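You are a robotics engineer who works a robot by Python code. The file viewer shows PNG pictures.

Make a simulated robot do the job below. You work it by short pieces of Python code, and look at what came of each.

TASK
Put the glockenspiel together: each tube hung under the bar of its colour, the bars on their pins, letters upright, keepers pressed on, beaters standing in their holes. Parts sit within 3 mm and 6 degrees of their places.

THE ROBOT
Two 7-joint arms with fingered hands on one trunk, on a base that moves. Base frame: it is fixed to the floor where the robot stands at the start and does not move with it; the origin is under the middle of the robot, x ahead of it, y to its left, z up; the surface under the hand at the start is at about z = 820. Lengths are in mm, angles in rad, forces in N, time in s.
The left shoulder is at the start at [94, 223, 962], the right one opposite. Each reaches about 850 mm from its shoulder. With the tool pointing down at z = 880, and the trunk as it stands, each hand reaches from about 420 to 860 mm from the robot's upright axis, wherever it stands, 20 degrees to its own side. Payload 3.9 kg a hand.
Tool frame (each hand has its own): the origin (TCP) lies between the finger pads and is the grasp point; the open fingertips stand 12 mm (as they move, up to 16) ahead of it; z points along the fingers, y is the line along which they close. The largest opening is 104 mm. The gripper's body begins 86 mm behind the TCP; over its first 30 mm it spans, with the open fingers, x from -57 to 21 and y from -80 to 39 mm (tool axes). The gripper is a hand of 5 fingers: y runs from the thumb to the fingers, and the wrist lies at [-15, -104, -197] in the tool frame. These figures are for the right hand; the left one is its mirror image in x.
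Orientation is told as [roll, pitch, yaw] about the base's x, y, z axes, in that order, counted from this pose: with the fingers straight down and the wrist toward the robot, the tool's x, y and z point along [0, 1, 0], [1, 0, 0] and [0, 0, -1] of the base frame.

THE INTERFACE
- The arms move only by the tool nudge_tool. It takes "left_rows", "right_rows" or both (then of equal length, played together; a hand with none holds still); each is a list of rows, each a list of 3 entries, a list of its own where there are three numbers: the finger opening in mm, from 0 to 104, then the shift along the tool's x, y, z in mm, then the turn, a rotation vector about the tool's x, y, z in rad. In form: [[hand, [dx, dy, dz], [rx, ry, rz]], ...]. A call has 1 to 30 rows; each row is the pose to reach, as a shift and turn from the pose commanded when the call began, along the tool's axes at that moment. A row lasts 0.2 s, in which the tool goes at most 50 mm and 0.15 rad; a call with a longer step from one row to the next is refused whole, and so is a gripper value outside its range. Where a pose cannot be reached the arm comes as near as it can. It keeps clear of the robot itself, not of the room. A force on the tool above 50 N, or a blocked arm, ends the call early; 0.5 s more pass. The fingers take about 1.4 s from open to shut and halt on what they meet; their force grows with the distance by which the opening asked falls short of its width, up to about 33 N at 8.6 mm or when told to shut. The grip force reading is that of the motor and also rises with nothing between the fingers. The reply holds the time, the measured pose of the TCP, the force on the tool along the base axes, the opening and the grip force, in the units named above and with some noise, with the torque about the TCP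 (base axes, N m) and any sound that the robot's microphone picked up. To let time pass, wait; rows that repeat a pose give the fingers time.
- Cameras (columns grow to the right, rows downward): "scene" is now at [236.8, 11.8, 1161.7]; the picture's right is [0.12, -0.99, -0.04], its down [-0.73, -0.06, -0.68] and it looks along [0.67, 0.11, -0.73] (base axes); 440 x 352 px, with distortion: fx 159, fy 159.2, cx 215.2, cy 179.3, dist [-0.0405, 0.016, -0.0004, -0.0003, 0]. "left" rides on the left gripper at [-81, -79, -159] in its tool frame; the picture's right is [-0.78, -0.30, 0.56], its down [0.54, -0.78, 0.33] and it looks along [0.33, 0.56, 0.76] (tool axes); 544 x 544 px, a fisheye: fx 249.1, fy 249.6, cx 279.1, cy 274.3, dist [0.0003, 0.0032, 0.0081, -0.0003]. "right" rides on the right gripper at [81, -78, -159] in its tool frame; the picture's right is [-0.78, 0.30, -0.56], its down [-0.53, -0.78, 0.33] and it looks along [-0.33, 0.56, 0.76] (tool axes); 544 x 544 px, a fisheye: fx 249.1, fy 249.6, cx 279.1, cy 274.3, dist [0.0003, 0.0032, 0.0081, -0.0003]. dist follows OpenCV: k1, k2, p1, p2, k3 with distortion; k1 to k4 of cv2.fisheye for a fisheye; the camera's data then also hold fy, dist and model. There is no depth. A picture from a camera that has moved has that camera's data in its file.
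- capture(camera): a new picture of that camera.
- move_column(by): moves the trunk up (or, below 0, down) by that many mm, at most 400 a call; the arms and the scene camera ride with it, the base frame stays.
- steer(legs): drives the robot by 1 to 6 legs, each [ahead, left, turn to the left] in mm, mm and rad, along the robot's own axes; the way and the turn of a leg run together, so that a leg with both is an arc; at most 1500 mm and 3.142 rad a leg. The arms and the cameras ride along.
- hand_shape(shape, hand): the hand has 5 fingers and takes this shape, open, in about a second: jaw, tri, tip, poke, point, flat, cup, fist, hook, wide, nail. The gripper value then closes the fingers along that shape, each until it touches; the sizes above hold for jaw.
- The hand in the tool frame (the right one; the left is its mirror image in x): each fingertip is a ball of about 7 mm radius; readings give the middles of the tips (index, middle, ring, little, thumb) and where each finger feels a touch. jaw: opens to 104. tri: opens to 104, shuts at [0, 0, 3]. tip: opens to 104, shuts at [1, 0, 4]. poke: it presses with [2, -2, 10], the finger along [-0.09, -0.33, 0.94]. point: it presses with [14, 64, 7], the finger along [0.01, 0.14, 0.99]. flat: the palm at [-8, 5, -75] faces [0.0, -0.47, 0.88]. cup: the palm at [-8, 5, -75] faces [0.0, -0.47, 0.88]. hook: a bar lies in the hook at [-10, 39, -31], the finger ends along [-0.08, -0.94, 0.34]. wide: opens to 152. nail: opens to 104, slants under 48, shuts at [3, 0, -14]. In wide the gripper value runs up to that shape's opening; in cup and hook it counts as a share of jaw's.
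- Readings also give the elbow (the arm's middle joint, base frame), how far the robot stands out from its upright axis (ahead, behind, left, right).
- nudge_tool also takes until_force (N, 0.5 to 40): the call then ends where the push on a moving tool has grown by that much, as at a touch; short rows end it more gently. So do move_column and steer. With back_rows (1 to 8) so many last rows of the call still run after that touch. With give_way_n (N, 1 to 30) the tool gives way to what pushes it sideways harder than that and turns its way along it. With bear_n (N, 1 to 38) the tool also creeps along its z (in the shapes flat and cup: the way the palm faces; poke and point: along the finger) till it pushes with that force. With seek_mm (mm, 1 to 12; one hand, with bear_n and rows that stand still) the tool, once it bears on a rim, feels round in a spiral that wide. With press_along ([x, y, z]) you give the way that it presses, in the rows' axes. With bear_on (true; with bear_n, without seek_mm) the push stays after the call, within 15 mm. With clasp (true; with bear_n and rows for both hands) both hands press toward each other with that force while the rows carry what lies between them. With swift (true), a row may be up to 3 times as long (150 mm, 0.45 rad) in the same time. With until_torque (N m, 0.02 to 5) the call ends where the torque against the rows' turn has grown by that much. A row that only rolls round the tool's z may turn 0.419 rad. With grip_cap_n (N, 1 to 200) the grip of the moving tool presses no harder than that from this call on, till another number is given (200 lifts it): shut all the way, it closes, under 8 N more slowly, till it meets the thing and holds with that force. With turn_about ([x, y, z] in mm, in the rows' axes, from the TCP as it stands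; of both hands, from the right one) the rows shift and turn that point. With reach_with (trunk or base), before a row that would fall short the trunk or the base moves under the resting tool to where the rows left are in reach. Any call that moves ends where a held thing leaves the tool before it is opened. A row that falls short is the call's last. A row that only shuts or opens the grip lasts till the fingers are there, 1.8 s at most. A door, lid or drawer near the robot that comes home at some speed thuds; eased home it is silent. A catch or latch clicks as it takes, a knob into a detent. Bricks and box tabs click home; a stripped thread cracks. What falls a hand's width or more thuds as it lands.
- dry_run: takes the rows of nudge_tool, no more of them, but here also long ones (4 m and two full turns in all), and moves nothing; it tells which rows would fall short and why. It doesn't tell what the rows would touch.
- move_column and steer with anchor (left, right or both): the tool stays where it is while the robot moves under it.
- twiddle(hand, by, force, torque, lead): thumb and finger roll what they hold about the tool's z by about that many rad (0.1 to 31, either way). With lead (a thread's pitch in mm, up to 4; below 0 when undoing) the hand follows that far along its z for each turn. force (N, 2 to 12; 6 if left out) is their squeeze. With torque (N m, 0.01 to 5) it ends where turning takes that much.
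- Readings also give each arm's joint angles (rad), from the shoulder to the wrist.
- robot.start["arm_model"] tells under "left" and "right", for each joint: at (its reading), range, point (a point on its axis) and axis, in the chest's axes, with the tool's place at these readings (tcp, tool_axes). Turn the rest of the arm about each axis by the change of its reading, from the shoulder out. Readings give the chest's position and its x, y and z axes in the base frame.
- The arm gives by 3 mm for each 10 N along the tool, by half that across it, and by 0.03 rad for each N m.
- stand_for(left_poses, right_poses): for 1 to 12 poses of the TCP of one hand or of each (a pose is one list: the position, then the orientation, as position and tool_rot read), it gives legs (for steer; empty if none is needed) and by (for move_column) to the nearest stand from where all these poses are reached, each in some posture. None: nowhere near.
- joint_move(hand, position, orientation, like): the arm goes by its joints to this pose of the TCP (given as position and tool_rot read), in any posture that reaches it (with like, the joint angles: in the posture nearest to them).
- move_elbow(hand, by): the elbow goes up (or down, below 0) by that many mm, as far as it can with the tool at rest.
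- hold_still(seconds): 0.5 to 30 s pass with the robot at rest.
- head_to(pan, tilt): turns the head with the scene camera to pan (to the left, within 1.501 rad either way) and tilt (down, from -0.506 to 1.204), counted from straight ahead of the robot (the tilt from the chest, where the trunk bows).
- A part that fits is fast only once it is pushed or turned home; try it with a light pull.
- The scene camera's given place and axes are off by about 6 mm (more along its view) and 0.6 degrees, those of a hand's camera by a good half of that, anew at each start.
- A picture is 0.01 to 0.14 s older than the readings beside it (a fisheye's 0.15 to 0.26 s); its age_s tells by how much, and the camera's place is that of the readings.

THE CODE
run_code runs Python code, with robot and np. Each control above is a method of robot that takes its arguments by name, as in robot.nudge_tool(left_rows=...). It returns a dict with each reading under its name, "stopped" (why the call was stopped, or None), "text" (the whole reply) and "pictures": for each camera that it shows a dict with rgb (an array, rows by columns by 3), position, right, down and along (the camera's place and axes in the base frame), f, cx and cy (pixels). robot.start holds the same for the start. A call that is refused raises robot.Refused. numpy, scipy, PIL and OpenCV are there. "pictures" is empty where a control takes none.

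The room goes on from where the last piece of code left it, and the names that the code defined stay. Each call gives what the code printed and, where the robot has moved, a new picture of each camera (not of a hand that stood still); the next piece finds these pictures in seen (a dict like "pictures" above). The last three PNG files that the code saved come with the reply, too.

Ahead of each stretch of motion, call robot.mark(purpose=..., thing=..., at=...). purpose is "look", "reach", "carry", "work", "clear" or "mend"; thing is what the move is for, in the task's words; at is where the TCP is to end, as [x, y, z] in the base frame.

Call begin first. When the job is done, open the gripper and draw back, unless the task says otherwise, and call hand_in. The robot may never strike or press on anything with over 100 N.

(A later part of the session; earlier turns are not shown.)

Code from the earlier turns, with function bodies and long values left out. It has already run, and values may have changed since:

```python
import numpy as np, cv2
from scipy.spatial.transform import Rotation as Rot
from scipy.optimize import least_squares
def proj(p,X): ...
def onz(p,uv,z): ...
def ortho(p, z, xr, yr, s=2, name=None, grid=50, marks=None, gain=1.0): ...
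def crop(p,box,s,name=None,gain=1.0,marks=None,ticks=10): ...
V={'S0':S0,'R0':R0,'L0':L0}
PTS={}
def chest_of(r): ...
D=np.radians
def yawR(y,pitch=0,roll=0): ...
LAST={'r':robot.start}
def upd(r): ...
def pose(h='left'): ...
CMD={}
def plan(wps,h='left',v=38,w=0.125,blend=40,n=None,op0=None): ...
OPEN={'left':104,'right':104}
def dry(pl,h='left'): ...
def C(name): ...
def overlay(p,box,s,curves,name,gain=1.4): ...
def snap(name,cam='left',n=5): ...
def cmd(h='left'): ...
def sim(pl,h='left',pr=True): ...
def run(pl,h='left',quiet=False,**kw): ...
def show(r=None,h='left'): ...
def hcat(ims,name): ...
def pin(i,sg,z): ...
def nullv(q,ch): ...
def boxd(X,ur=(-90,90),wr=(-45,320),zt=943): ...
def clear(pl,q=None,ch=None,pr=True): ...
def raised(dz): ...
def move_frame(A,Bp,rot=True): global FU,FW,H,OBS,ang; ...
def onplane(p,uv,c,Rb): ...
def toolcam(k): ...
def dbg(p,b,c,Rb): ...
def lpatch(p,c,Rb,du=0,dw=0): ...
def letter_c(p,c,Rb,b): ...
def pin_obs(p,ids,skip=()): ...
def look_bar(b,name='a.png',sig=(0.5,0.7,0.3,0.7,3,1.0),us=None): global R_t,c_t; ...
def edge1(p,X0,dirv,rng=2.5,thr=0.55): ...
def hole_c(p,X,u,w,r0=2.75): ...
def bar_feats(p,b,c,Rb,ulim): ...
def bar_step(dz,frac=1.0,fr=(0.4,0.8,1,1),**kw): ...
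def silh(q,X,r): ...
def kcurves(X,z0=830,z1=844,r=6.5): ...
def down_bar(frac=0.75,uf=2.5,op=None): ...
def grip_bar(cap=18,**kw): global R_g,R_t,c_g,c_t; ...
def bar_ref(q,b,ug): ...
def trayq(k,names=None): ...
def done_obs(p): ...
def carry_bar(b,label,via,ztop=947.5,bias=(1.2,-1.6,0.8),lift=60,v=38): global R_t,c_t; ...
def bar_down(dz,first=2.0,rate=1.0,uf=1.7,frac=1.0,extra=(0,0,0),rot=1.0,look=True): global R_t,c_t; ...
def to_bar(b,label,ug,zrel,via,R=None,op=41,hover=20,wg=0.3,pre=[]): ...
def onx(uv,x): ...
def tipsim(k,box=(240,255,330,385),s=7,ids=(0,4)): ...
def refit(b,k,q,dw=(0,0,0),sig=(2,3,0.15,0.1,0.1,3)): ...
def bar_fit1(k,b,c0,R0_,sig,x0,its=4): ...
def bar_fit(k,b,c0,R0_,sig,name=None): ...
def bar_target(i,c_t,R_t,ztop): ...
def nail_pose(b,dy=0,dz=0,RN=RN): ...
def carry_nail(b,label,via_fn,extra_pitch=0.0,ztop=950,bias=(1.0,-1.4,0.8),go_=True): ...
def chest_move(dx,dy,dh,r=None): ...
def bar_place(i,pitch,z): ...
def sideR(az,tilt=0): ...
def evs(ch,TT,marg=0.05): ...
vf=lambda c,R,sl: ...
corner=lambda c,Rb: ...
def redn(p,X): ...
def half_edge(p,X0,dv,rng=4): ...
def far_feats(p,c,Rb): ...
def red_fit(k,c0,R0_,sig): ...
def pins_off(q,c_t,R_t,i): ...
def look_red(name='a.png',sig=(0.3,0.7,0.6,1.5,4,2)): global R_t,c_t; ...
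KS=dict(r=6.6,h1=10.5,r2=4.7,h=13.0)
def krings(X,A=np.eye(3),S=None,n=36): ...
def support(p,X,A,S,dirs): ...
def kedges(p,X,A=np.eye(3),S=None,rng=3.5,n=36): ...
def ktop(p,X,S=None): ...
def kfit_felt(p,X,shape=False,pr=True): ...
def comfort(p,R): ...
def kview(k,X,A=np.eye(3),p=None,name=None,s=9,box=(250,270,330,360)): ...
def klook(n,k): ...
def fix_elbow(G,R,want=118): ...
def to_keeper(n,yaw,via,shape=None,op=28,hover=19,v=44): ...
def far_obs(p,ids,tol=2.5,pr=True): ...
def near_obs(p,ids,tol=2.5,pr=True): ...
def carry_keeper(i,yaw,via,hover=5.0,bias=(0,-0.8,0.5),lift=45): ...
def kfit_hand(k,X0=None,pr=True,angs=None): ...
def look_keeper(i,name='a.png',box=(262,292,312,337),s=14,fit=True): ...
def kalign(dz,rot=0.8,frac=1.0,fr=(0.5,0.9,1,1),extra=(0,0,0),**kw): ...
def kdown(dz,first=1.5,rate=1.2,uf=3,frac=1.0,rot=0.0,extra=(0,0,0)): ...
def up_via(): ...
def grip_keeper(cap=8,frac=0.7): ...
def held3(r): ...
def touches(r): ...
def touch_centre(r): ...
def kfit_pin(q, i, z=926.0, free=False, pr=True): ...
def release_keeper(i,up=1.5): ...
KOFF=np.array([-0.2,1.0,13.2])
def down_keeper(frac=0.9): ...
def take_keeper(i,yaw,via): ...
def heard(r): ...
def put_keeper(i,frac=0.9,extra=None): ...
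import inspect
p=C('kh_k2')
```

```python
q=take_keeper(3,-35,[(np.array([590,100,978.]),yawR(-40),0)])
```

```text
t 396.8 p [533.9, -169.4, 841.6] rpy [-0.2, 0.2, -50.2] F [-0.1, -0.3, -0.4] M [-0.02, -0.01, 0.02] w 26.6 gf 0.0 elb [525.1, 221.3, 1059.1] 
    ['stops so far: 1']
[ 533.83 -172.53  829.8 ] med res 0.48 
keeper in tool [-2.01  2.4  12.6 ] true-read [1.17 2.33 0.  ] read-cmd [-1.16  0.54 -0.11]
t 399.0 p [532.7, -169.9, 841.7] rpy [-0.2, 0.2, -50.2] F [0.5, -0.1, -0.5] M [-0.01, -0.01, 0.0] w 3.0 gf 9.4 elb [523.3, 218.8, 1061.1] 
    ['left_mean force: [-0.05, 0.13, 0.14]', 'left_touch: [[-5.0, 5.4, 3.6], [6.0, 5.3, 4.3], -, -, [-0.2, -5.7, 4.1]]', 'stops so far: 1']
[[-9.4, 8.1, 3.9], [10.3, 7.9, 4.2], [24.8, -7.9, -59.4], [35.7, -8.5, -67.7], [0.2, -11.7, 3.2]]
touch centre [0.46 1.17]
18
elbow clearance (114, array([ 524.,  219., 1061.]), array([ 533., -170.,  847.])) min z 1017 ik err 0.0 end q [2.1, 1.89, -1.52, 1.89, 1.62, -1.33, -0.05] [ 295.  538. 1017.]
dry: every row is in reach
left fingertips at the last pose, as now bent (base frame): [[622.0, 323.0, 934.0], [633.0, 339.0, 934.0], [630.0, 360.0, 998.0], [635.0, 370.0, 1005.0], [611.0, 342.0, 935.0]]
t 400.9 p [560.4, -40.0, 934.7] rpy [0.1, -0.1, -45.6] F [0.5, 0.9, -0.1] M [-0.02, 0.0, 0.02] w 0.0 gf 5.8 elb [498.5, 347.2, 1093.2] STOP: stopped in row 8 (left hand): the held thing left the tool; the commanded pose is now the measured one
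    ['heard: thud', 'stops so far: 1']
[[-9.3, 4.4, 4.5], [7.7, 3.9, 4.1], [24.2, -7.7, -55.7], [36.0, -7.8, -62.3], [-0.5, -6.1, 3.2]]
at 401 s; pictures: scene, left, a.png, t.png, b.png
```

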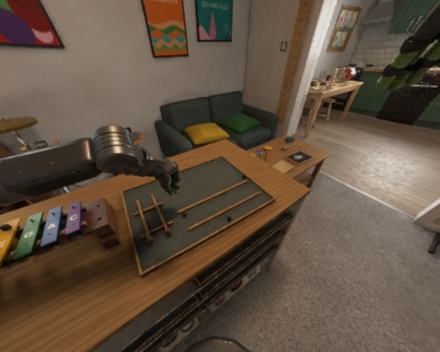

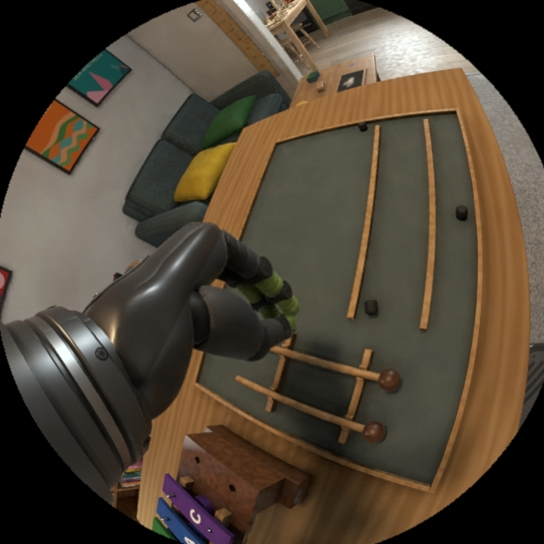

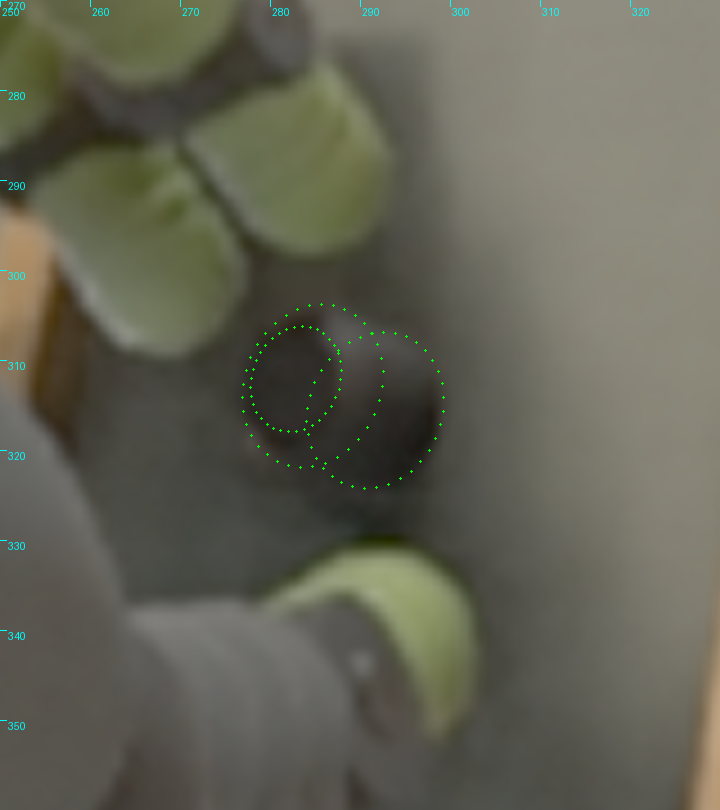

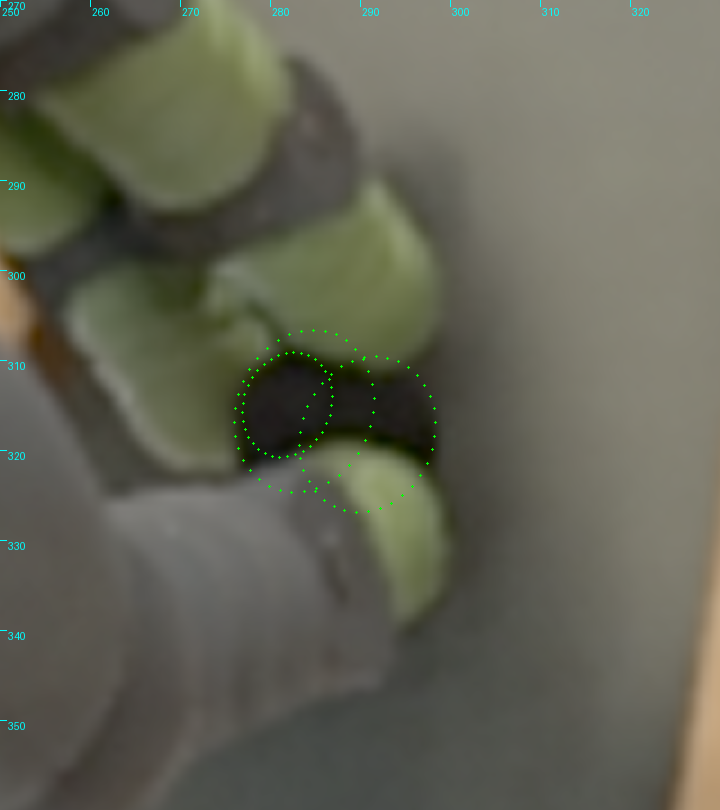

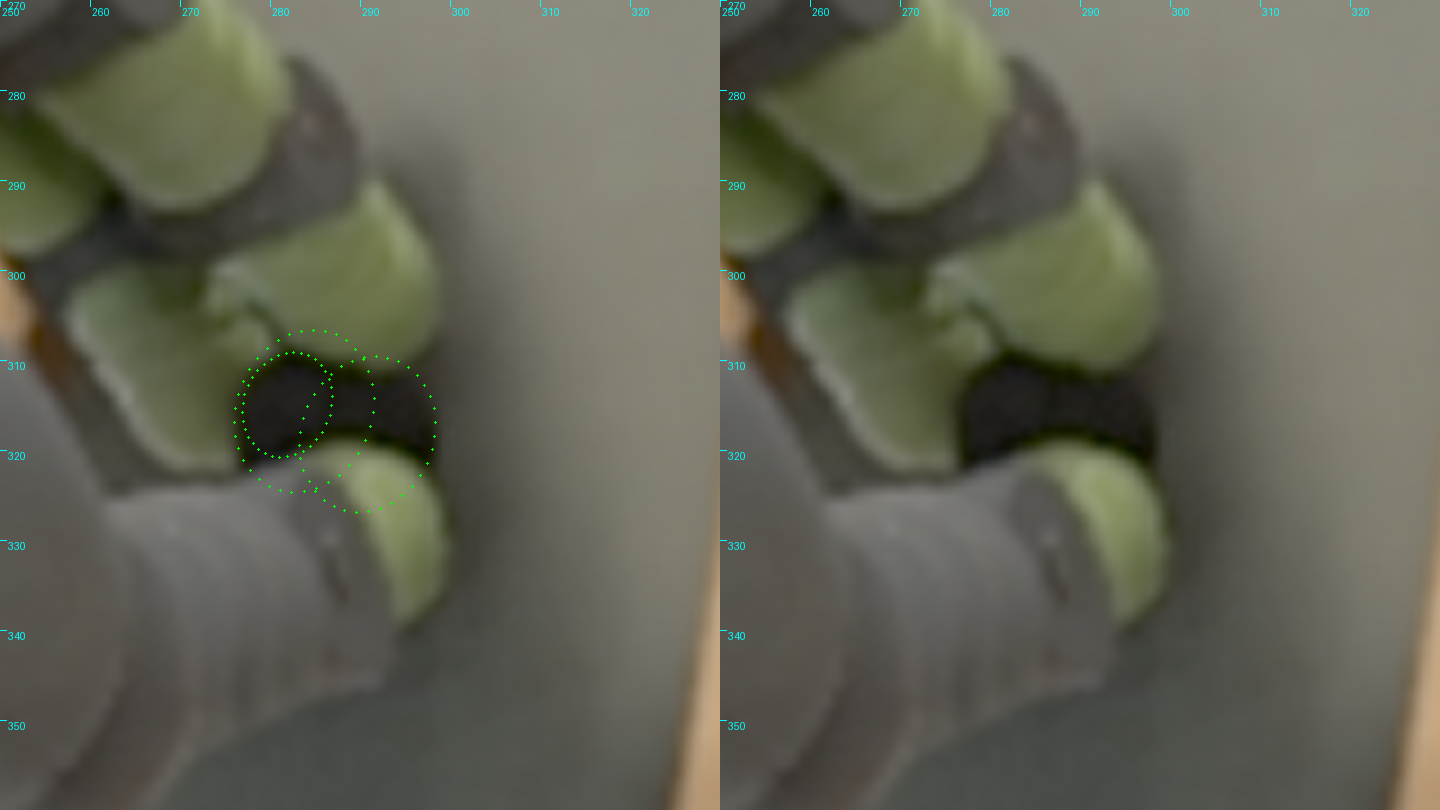

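```python
snap('kfall',n=10); p=C('kfall')
X=onz(p,(371,307),836); print(X)
a=crop(p,(350,285,395,330),16,None,2.0); b=crop(p,(440,190,485,235),16,None,2.0); hcat([a,b],'a.png')
ortho(p,834,(400,720),(-250,130),s=3,name='b.png',gain=1.6,marks=[PTS['k6']])
snap('sfall','scene',n=10); crop(C('sfall'),(130,180,250,260),8,'c.png',1.6)
```

```text
[526.2  -78.88 836.  ]
at 401 s; pictures: a.png, b.png, c.png
```

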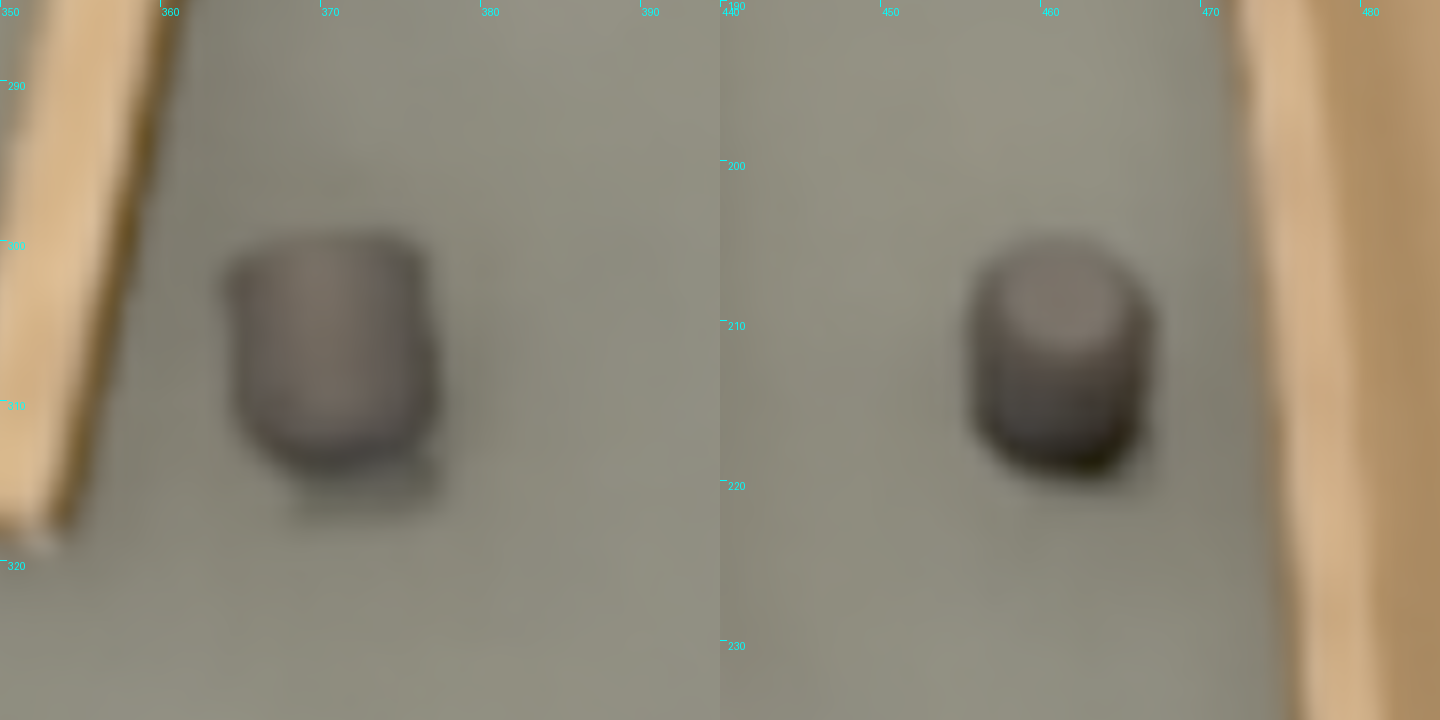

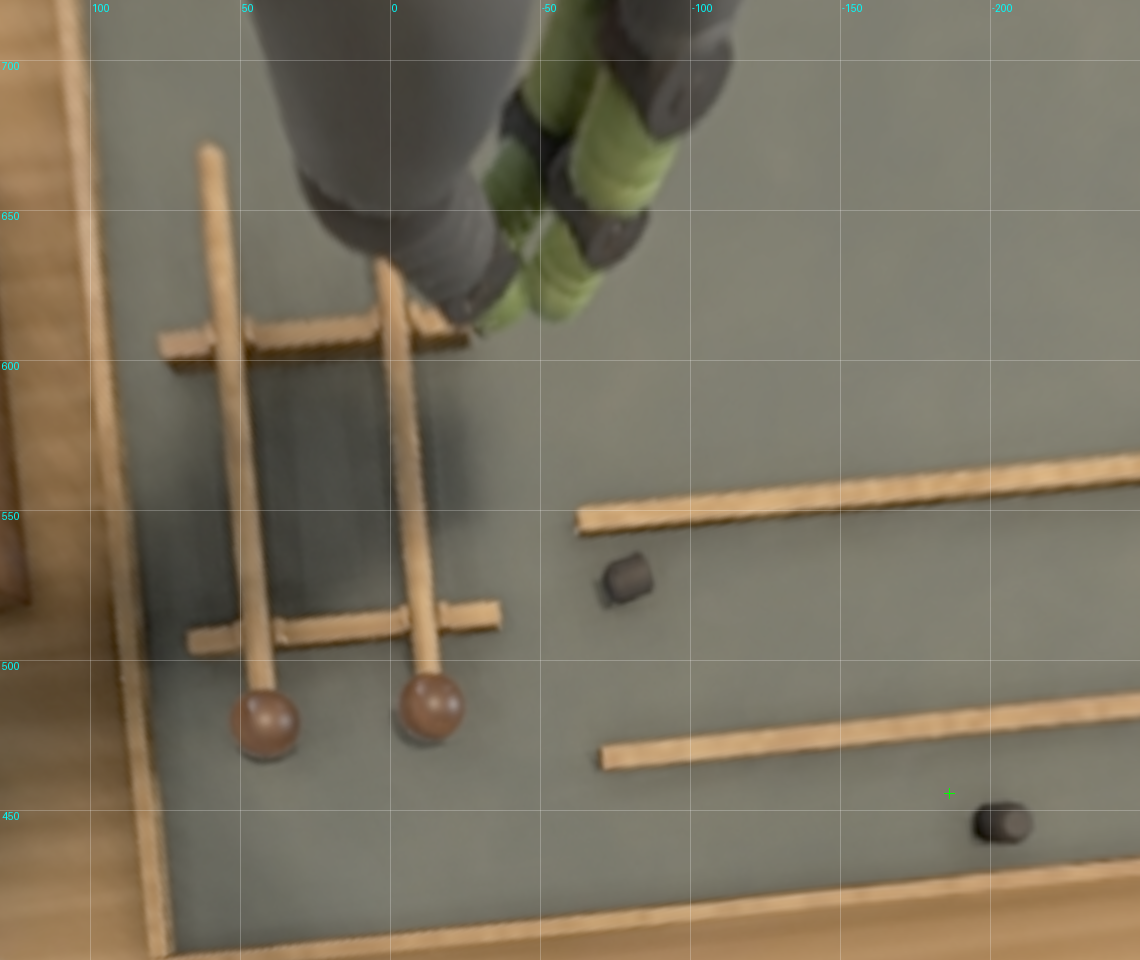

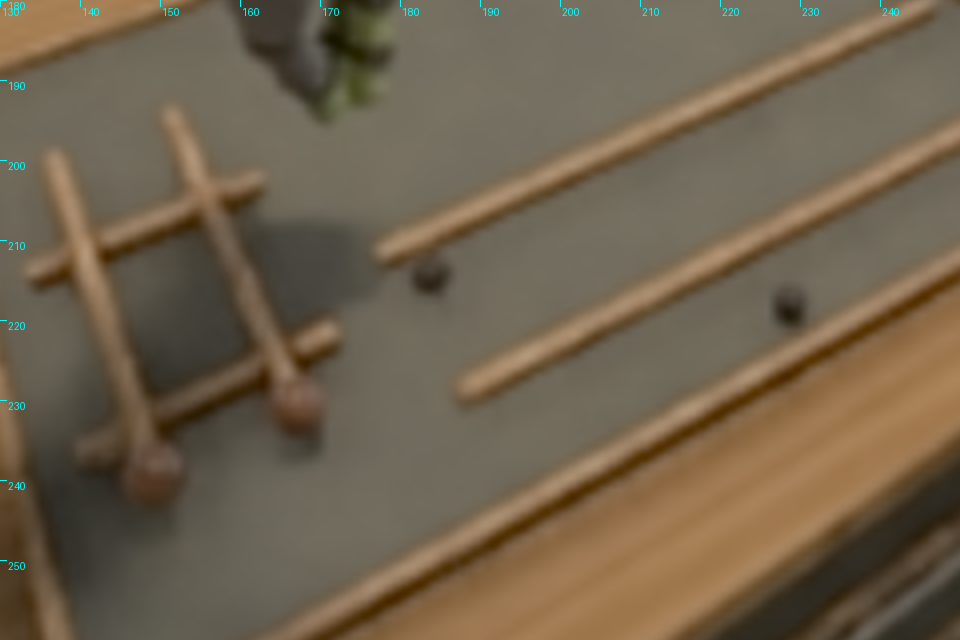

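```python
for k in ['kh_k1','kd_k1','kg_k1','kh_k2','kd_k2','kg_k2','kh_k3','kd_k3','kg_k3','kh_k5','kd_k5','kg_k5']:
    r=V[k]['read']; print(k,r['left_shape'],r['left_position'],r['left_grip_width'],r['left_grip_force'],r['left_fingertips'],r.get('left_touch'))
c=robot.capture(camera='left'); print(c.keys()); print(c['text'][:900]); print(c['pictures']['left']['position'],V['kfall']['position'])
```

```text
kh_k1 tri [691.1, -40.2, 861.3] 26.3 0.0 [[-7.4, 20.5, 4.5], [8.4, 20.0, 4.3], [24.7, -7.2, -55.6], [36.6, -8.6, -62.3], [-0.2, -21.8, 3.0]] None
kd_k1 tri [692.7, -41.8, 842.5] 26.3 0.1 [[-7.4, 20.5, 4.5], [8.4, 20.0, 4.3], [24.7, -7.2, -55.6], [36.6, -8.6, -62.3], [-0.2, -21.8, 3.0]] None
kg_k1 tri [692.6, -42.2, 841.5] 5.7 7.1 [[-8.5, 11.4, 4.1], [8.2, 9.7, 5.6], [25.1, -7.7, -56.9], [35.7, -7.6, -63.1], [0.0, -11.2, 3.4]] [[-6.3, 5.3, 4.0], [4.0, 6.1, 4.3], None, None, [0.6, -5.4, 3.8]]
kh_k2 tri [711.4, -166.8, 861.2] 26.9 0.0 [[-9.3, 21.6, 4.2], [9.2, 21.1, 4.2], [25.2, -6.5, -55.6], [36.2, -7.5, -62.0], [0.1, -22.5, 2.8]] None
kd_k2 tri [713.6, -165.6, 839.9] 27.3 0.1 [[-9.3, 21.6, 4.2], [9.2, 21.1, 4.2], [25.2, -6.5, -55.6], [36.2, -7.5, -62.0], [0.1, -22.5, 2.8]] [None, None, None, None, [-3.6, -25.0, 11.7]]
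kg_k2 tri [713.1, -165.7, 842.2] 6.5 5.1 [[-9.2, 3.2, 3.0], [8.6, 7.4, 3.9], [25.7, -6.6, -59.0], [35.9, -7.6, -64.1], [-0.4, -16.7, 2.9]] [[-5.6, 0.2, 2.3], [5.0, 3.4, 3.1], None, None, [-0.4, -10.0, 4.0]]
kh_k3 tri [662.9, -312.0, 860.0] 28.5 0.1 [[-9.2, 21.3, 4.0], [8.2, 20.9, 5.0], [25.7, -7.4, -55.0], [36.9, -7.9, -62.3], [0.2, -22.5, 3.0]] None
kd_k3 tri [668.0, -314.3, 842.8] 28.5 0.0 [[-9.2, 21.3, 4.0], [8.2, 20.9, 5.0], [25.7, -7.4, -55.0], [36.9, -7.9, -62.3], [0.2, -22.5, 3.0]] None
kg_k3 tri [669.1, -314.4, 841.8] 6.8 7.1 [[-9.0, 12.2, 3.7], [8.7, 8.6, 3.3], [24.8, -7.1, -60.7], [36.1, -7.1, -66.9], [-1.0, -9.6, 3.1]] [[-4.9, 8.0, 4.3], [4.7, 6.7, 3.9], None, None, [-1.6, -4.8, 2.4]]
kh_k5 tri [532.3, -169.6, 862.2] 26.6 0.0 [[-9.1, 21.3, 3.5], [9.7, 21.2, 4.2], [24.3, -6.4, -55.5], [36.4, -8.9, -61.3], [0.4, -21.0, 2.1]] None
kd_k5 tri [533.9, -169.4, 841.6] 26.6 0.0 [[-9.1, 21.3, 3.5], [9.7, 21.2, 4.2], [24.3, -6.4, -55.5], [36.4, -8.9, -61.3], [0.4, -21.0, 2.1]] None
kg_k5 tri [532.7, -169.9, 841.7] 3.0 9.4 [[-9.4, 8.1, 3.9], [10.3, 7.9, 4.2], [24.8, -7.9, -59.4], [35.7, -8.5, -67.7], [0.2, -11.7, 3.2]] [[-5.0, 5.4, 3.6], [6.0, 5.3, 4.3], None, None, [-0.2, -5.7, 4.1]]
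dict_keys(['stopped', 'text', 'taken', 'pictures'])
taken
[ 446.8  -40.3 1092.3] [ 447.45  -40.26 1091.88]
at 401 s; pictures: none, as the robot has not moved
```

```python
robot.mark(purpose='mend',thing='keeper',at=pose()[0].round().tolist())
r=upd(robot.hold_still(seconds=0.6)); show(r); CMD.pop('left',None)
snap('kfall',n=12); p=C('kfall')
ortho(p,834,(400,720),(-250,130),s=3,name='b.png',gain=1.6,marks=[PTS['k6']])
u=proj(p,np.array([536,-61,836.])); print(u); u=u.round().astype(int)
crop(p,(u[0]-22,u[1]-22,u[0]+22,u[1]+22),16,'a.png',2.0)
```

```text
t 401.5 p [561.0, -40.3, 935.8] rpy [-0.1, -0.2, -45.7] F [-0.5, 0.5, -0.8] M [-0.03, 0.01, 0.04] w 0.0 gf 8.8 elb [498.5, 347.2, 1093.2] 
    ['left_mean force: [-0.15, 0.02, -0.07]', 'stops so far: 1']
[358.2  321.88]
at 402 s; pictures: scene, b.png, a.png
```

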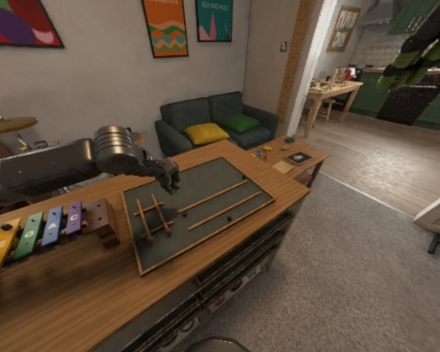

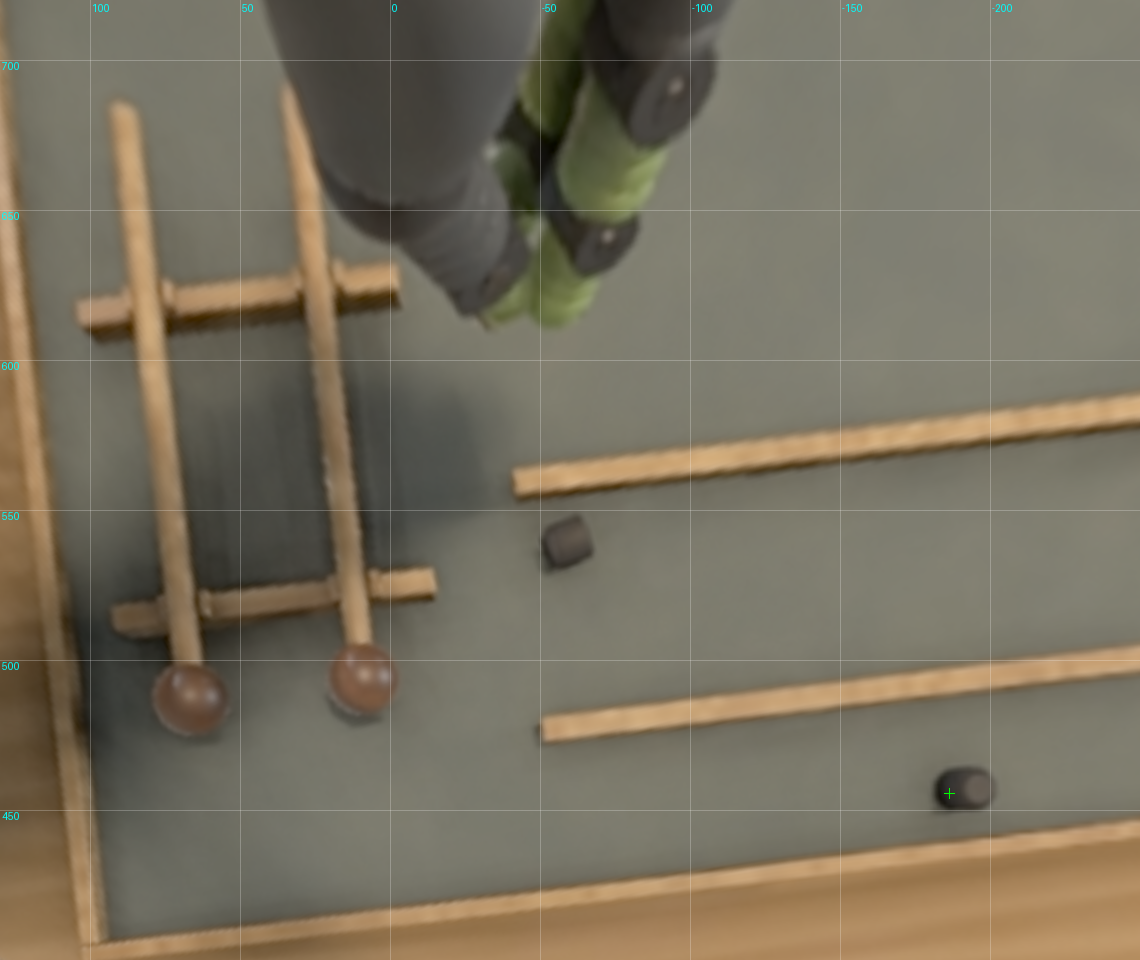

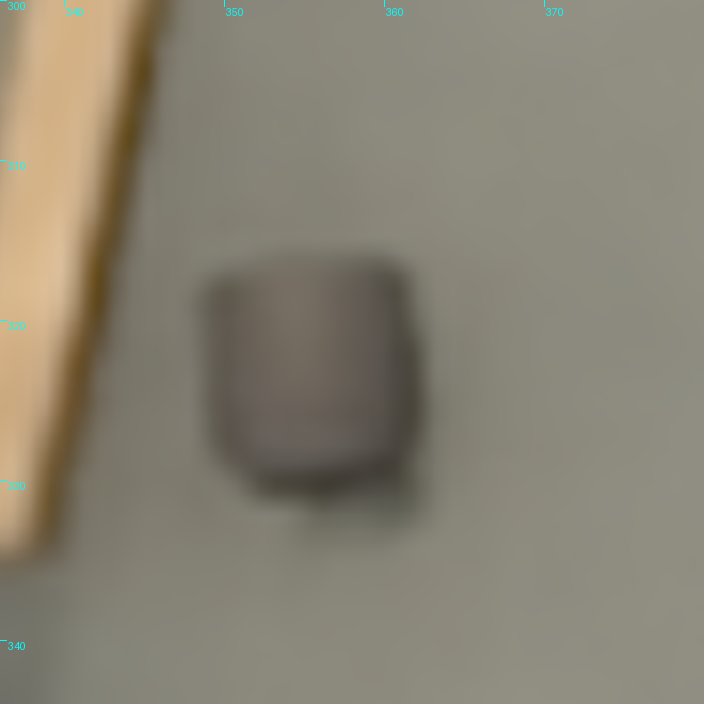

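```python
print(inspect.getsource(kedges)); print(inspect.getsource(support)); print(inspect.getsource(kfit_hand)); print(KS)
seen_={}
for k,v in V.items():
    r=v.get('read')
    if r and r.get('left_shape') in ('tip','nail'):
        key=(r['left_shape'],round(r['left_grip_width']/6))
        if key not in seen_: seen_[key]=1; print(k,r['left_shape'],r['left_grip_width'],r['left_grip_force'],r['left_fingertips'],r.get('left_touch'))
def tiltR(yaw,t,roll=0): # t>0: tool x goes down (little finger side lower); roll>0: finger side higher
    R=yawR(yaw); return Rot.from_rotvec(R[:,0]*D(-roll)).as_matrix()@R@Rot.from_euler('y',D(-t)).as_matrix()
print(tiltR(0,30).round(2), tiltR(0,0,15).round(2))
ch=chest_of(LAST['r'])
for yaw in (20,10):
  for t in (0,20,35,45):
    print(yaw,t,[comfort(np.array([538,-59,841.]),tiltR(yaw,t,ro)) for ro in (0,15)])
for yaw in (0,-30,-50,-70):
  for t in (-30,-45):
    print(yaw,t,[comfort(np.array([x,y,841.]),tiltR(yaw,t)) for x,y in ((620,-90),(510,-100))])
```

```text
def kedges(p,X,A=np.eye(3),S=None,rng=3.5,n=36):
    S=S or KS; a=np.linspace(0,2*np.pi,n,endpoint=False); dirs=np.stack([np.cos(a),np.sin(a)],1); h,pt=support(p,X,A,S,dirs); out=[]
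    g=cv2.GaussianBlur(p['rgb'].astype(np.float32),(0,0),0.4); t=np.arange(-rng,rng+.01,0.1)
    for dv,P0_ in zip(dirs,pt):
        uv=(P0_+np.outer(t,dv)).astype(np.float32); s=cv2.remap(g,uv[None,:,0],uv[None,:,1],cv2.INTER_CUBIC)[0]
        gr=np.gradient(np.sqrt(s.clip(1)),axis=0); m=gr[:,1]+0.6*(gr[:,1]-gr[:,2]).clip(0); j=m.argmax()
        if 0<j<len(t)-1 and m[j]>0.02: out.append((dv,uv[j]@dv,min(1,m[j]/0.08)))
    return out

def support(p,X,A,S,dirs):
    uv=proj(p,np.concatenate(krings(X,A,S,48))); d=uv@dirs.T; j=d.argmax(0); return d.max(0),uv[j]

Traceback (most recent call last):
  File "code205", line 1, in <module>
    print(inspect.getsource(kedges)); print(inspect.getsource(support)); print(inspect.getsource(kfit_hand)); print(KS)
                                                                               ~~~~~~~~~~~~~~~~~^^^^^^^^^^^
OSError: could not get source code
at 402 s; pictures: none, as the robot has not moved
```

```python
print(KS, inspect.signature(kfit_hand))
seen_={}
for k,v in V.items():
    r=v.get('read')
    if r and r.get('left_shape') in ('tip','nail'):
        key=(r['left_shape'],round(r['left_grip_width']/6))
        if key not in seen_: seen_[key]=1; print(k,r['left_shape'],r['left_grip_width'],r['left_grip_force'],r['left_fingertips'],r.get('left_touch'))
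def tiltR(yaw,t,roll=0): # t>0: tool x goes down (little finger side lower); roll>0: finger side higher
    R=yawR(yaw); return Rot.from_rotvec(R[:,0]*D(-roll)).as_matrix()@R@Rot.from_euler('y',D(-t)).as_matrix()
print(tiltR(0,30).round(2), tiltR(0,0,15).round(2))
ch=chest_of(LAST['r'])
for yaw in (20,10):
  for t in (0,20,35,45):
    print(yaw,t,[comfort(np.array([538,-59,841.]),tiltR(yaw,t,ro)) for ro in (0,15)])
for yaw in (0,-30,-50,-70):
  for t in (-30,-45):
    print(yaw,t,[comfort(np.array([x,y,841.]),tiltR(yaw,t)) for x,y in ((620,-90),(510,-100))])
def lyA(az):
    z=np.array([np.cos(D(az)),np.sin(D(az)),0]); x=np.array([0,0,1.]); return np.stack([x,np.cross(z,x),z],1)
def kfit_ly(p,Cn,az,pr=True):
    x=np.array([Cn[0],Cn[1],az],float)
    def mk(x): A=lyA(x[2]); return np.array([x[0],x[1],829.8+KS['r']])-A[:,2]*6.5,A
    for it in range(4):
        X,A=mk(x); E=kedges(p,X,A,rng=4 if it==0 else 2); dirs=np.array([e[0] for e in E]); hs=np.array([e[1] for e in E]); w=np.array([e[2] for e in E])
        s=least_squares(lambda x:(support(p,*mk(x),KS,dirs)[0]-hs)*w,x,loss='cauchy',f_scale=0.4,diff_step=1e-4); x=s.x
    if pr: print(x,'med res %.2f cost %.2f'%(np.median(np.abs(s.fun)),s.cost),len(E))
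    return x,*mk(x)
p=C('kfall'); x,X,A=kfit_ly(p,(538,-59),110); kfit_ly(p,(538,-59),-70)
overlay(p,(340,305,372,338),24,krings(X,A),'a.png',2.0)
ortho(p,839,(500,590),(-100,-10),s=10,name='b.png',gain=1.6,grid=10)
```

```text
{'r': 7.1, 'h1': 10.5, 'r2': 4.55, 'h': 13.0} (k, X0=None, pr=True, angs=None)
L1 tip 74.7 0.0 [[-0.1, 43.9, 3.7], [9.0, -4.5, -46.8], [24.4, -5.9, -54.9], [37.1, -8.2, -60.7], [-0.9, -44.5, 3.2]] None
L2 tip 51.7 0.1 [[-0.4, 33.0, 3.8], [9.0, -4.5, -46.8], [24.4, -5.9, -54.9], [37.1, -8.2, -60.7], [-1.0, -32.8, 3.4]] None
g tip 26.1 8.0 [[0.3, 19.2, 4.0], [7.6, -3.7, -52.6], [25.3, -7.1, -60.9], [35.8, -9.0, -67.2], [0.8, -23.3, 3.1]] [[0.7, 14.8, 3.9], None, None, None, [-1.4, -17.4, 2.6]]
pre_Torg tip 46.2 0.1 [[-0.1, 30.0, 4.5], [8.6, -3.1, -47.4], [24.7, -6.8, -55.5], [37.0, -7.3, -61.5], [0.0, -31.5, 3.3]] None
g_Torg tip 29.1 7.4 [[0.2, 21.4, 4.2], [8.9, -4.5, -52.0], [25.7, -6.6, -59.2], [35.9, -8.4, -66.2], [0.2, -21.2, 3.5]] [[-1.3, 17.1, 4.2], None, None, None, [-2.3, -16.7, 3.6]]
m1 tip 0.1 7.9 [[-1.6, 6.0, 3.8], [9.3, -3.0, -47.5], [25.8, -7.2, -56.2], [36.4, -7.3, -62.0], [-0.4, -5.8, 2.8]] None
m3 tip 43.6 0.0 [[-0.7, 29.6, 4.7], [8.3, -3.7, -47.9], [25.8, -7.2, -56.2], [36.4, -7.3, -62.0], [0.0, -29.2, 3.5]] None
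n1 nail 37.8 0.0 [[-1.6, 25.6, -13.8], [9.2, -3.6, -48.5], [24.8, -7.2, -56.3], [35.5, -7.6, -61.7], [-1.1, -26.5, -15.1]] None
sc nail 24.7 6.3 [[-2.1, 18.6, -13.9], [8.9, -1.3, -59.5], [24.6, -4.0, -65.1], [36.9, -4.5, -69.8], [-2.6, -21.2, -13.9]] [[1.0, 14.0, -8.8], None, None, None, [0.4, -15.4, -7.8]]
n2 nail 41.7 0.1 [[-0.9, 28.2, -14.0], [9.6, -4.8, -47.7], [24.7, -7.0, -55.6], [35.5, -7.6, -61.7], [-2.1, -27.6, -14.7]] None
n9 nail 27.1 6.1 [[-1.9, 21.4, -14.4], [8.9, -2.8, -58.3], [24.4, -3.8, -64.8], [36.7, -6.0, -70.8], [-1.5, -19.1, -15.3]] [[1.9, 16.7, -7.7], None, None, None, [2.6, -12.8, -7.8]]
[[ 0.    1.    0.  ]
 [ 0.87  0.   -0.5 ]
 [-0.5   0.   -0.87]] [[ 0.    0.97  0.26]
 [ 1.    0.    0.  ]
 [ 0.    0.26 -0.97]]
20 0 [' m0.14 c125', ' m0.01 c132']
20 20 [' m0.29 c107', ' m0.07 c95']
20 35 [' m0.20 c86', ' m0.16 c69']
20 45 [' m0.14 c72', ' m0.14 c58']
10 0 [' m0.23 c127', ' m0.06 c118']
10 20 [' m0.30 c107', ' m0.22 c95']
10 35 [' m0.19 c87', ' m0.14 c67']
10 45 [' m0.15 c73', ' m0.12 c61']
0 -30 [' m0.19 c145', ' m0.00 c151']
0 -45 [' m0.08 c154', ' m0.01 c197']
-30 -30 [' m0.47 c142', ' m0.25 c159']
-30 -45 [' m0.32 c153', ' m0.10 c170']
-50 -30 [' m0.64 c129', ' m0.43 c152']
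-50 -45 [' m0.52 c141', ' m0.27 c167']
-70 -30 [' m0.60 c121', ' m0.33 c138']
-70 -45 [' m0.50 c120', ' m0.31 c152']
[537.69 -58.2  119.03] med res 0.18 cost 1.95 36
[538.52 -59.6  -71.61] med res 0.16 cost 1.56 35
at 402 s; pictures: a.png, b.png
```

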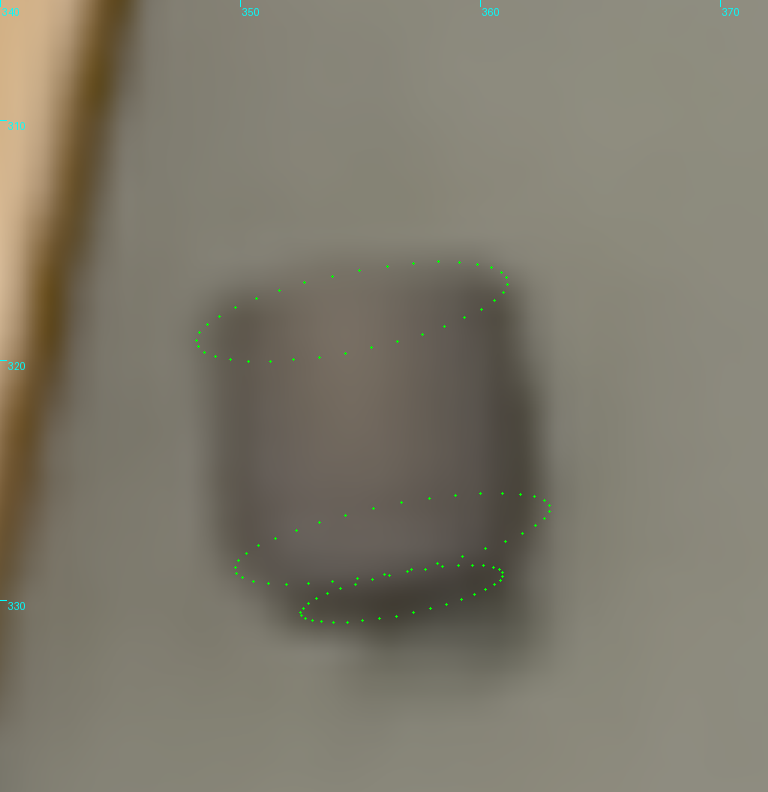

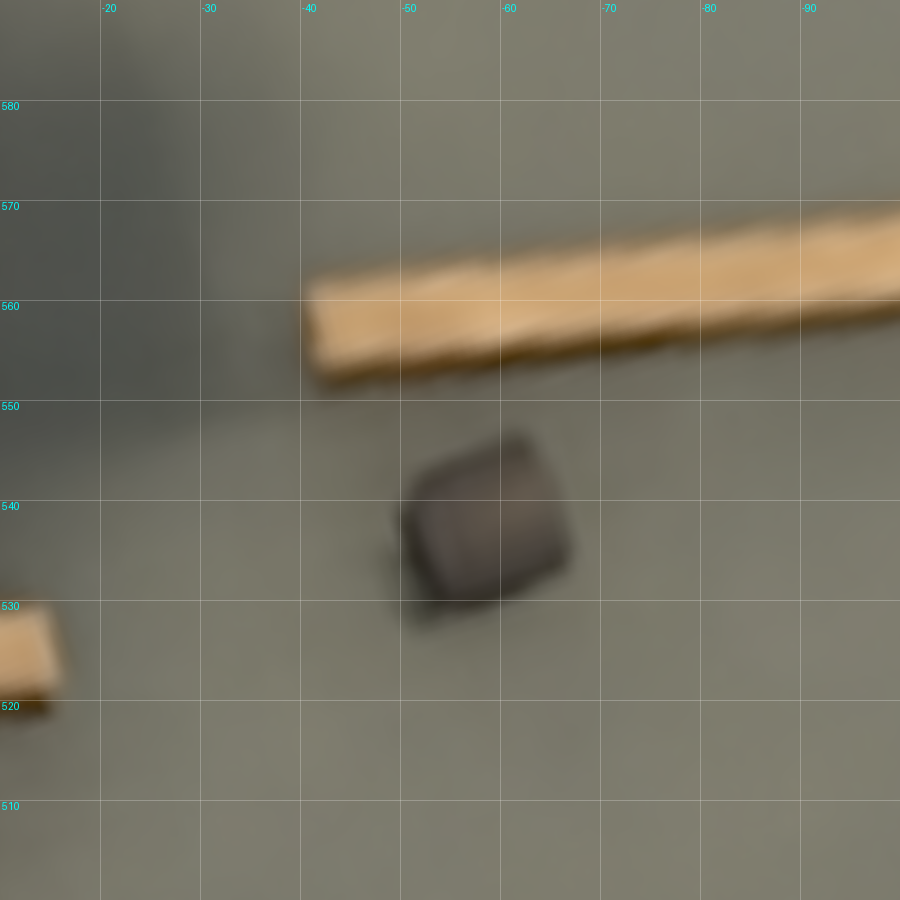

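```python
KC=np.array([538.1,-58.8,836.9]); BM=np.array([-0.5,0,3.6])
R1=tiltR(24,22); G=KC+[0,0,7]-R1@BM-[0,0,0.8]
OPEN['left']=104
pl=plan([(G+[-3,6,62],tiltR(8,17),50),(G+[0,0,23],R1,26)],blend=20,v=30,w=0.13)+[(G+[0,0,22],R1,26)]*2
print(len(pl)); clear(pl+[(G,R1,26)]); dry(pl+[(G,R1,26)]); o=sim(pl+[(G,R1,26)])
OPEN['left']=0
snap('sfall','scene',n=10); crop(C('sfall'),(70,100,200,210),8,'c.png',1.8)
```

```text
14
elbow clearance (100, array([ 523.,  259., 1047.]), array([537., -57., 846.])) min z 1047 ik err 0.0 end q [1.73, 0.72, -1.66, 2.19, 0.83, -1.79, 2.53] [ 523.  259. 1047.]
dry: every row is in reach
left fingertips at the last pose, as now bent (base frame): [[543.0, -64.0, 845.0], [535.0, -50.0, 839.0], [511.0, -18.0, 891.0], [505.0, -7.0, 893.0], [533.0, -59.0, 844.0]]
0 [560. -41. 935.] q [1.95, 0.98, -1.55, 2.06, 1.25, -1.27, 0.95] elb [ 499.  345. 1092.] wr [ 494.   45. 1130.] 0.0
4 [547. -46. 921.] q [1.92, 0.93, -1.57, 2.17, 1.07, -1.45, 1.57] elb [ 506.  329. 1088.] wr [ 454.   31. 1110.] 0.0
8 [537. -51. 904.] q [1.86, 0.81, -1.58, 2.21, 0.99, -1.69, 2.16] elb [ 516.  292. 1080.] wr [ 422.    4. 1088.] 0.0
12 [537. -57. 868.] q [1.77, 0.72, -1.63, 2.19, 0.89, -1.82, 2.51] elb [ 522.  260. 1058.] wr [ 406.  -19. 1046.] 0.0
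14 [537. -57. 846.] q [1.73, 0.72, -1.66, 2.19, 0.83, -1.79, 2.53] elb [ 523.  259. 1047.] wr [ 406.  -19. 1024.] 0.0
at 402 s; pictures: scene, c.png
```

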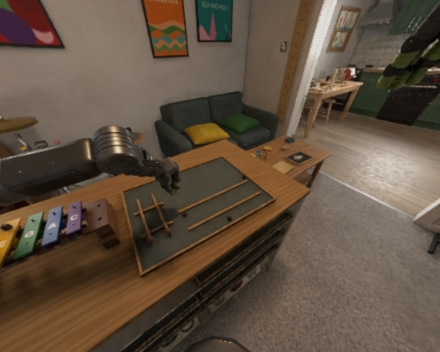

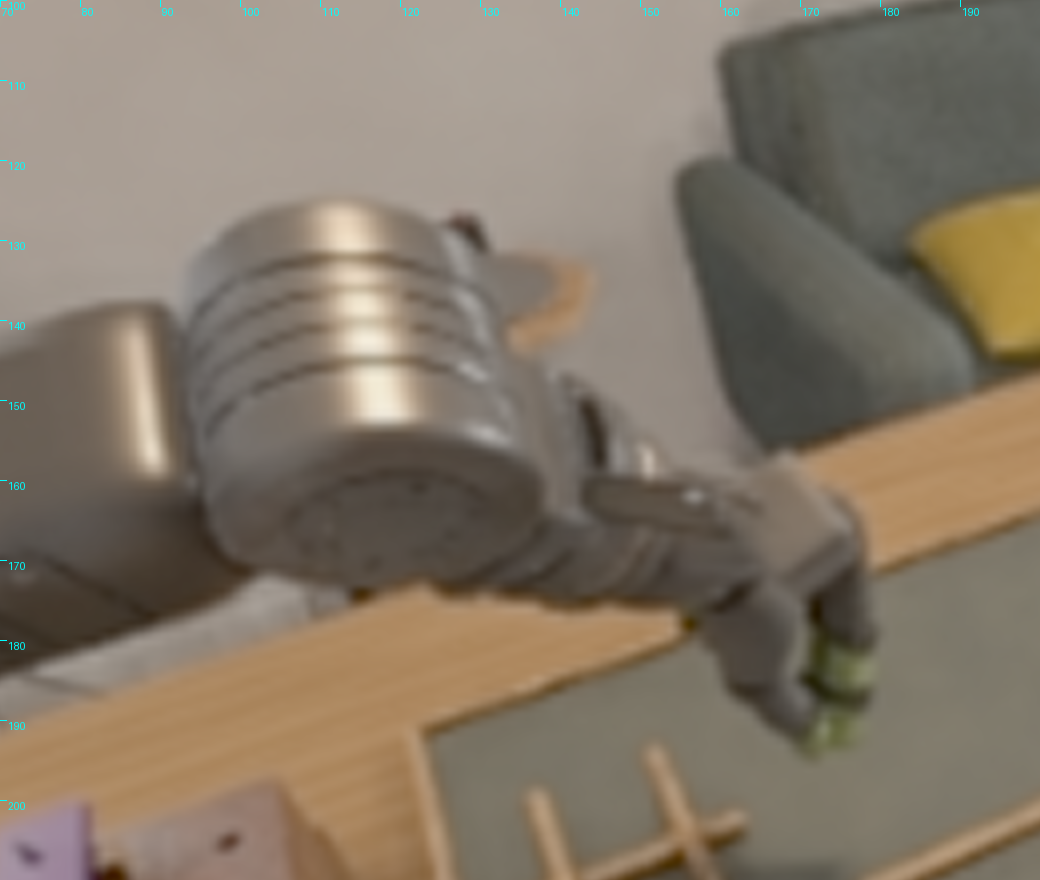

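```python
robot.mark(purpose='mend',thing='keeper',at=G.round().tolist())
r=upd(robot.hand_shape(shape='tip',hand='left')); OPEN['left']=104
r=upd(robot.move_elbow(hand='left',by=25)); show(r); CMD.pop('left',None)
R1=tiltR(24,24); G=KC+[0,0,7]-R1@BM-[0,0,0.8]
pl=plan([(G+[-3,6,62],tiltR(8,19),50),(G+[0,0,23],R1,26)],blend=20,v=30,w=0.13)+[(G+[0,0,22],R1,26)]*2
cl,e,_=clear(pl+[(G,R1,26)]); d=dry(pl+[(G,R1,26)])
if cl>105 and 'every row' in d['text']:
    r=run(pl); print(r['left_fingertips'])
    snap('ly1',n=10); p=C('ly1'); x,X,A=kfit_ly(p,KC,115); kfit_ly(p,KC,-65)
    u=proj(p,KC).round().astype(int); box=(u[0]-30,u[1]-30,u[0]+30,u[1]+30)
    hcat([overlay(p,box,12,krings(X,A),'a.png',2.0),crop(p,box,12,None,2.0)],'a.png')
```

```text
t 403.5 p [561.0, -40.3, 935.5] rpy [-0.1, -0.2, -45.6] F [0.0, 0.2, -0.3] M [0.0, -0.02, -0.03] w 99.7 gf 0.0 elb [490.6, 348.7, 1120.9] 
    ['stops so far: 1']
elbow clearance (120, array([ 521.,  260., 1078.]), array([537., -57., 846.])) min z 1078 ik err 0.0 end q [1.85, 0.71, -1.82, 2.21, 0.85, -1.69, 2.63] [ 521.  260. 1078.]
dry: every row is in reach
left fingertips at the last pose, as now bent (base frame): [[586.0, -36.0, 842.0], [521.0, -33.0, 885.0], [511.0, -17.0, 886.0], [505.0, -6.0, 887.0], [482.0, -81.0, 844.0]]
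t 406.8 p [535.5, -54.8, 868.3] rpy [-23.8, -0.2, 24.1] F [0.0, 0.7, -0.4] M [0.01, 0.01, 0.0] w 25.5 gf 0.0 elb [522.5, 263.6, 1088.4] 
    ['stops so far: 1']
[[-0.2, 20.3, 4.4], [10.0, -3.9, -47.2], [25.0, -6.8, -55.5], [35.8, -8.2, -62.4], [0.1, -21.5, 2.4]]
[536.44 -55.26  38.22] med res 0.25 cost 1.64 23
[536.41 -56.78 -63.58] med res 0.35 cost 1.35 22
at 407 s; pictures: scene, left, a.png
```

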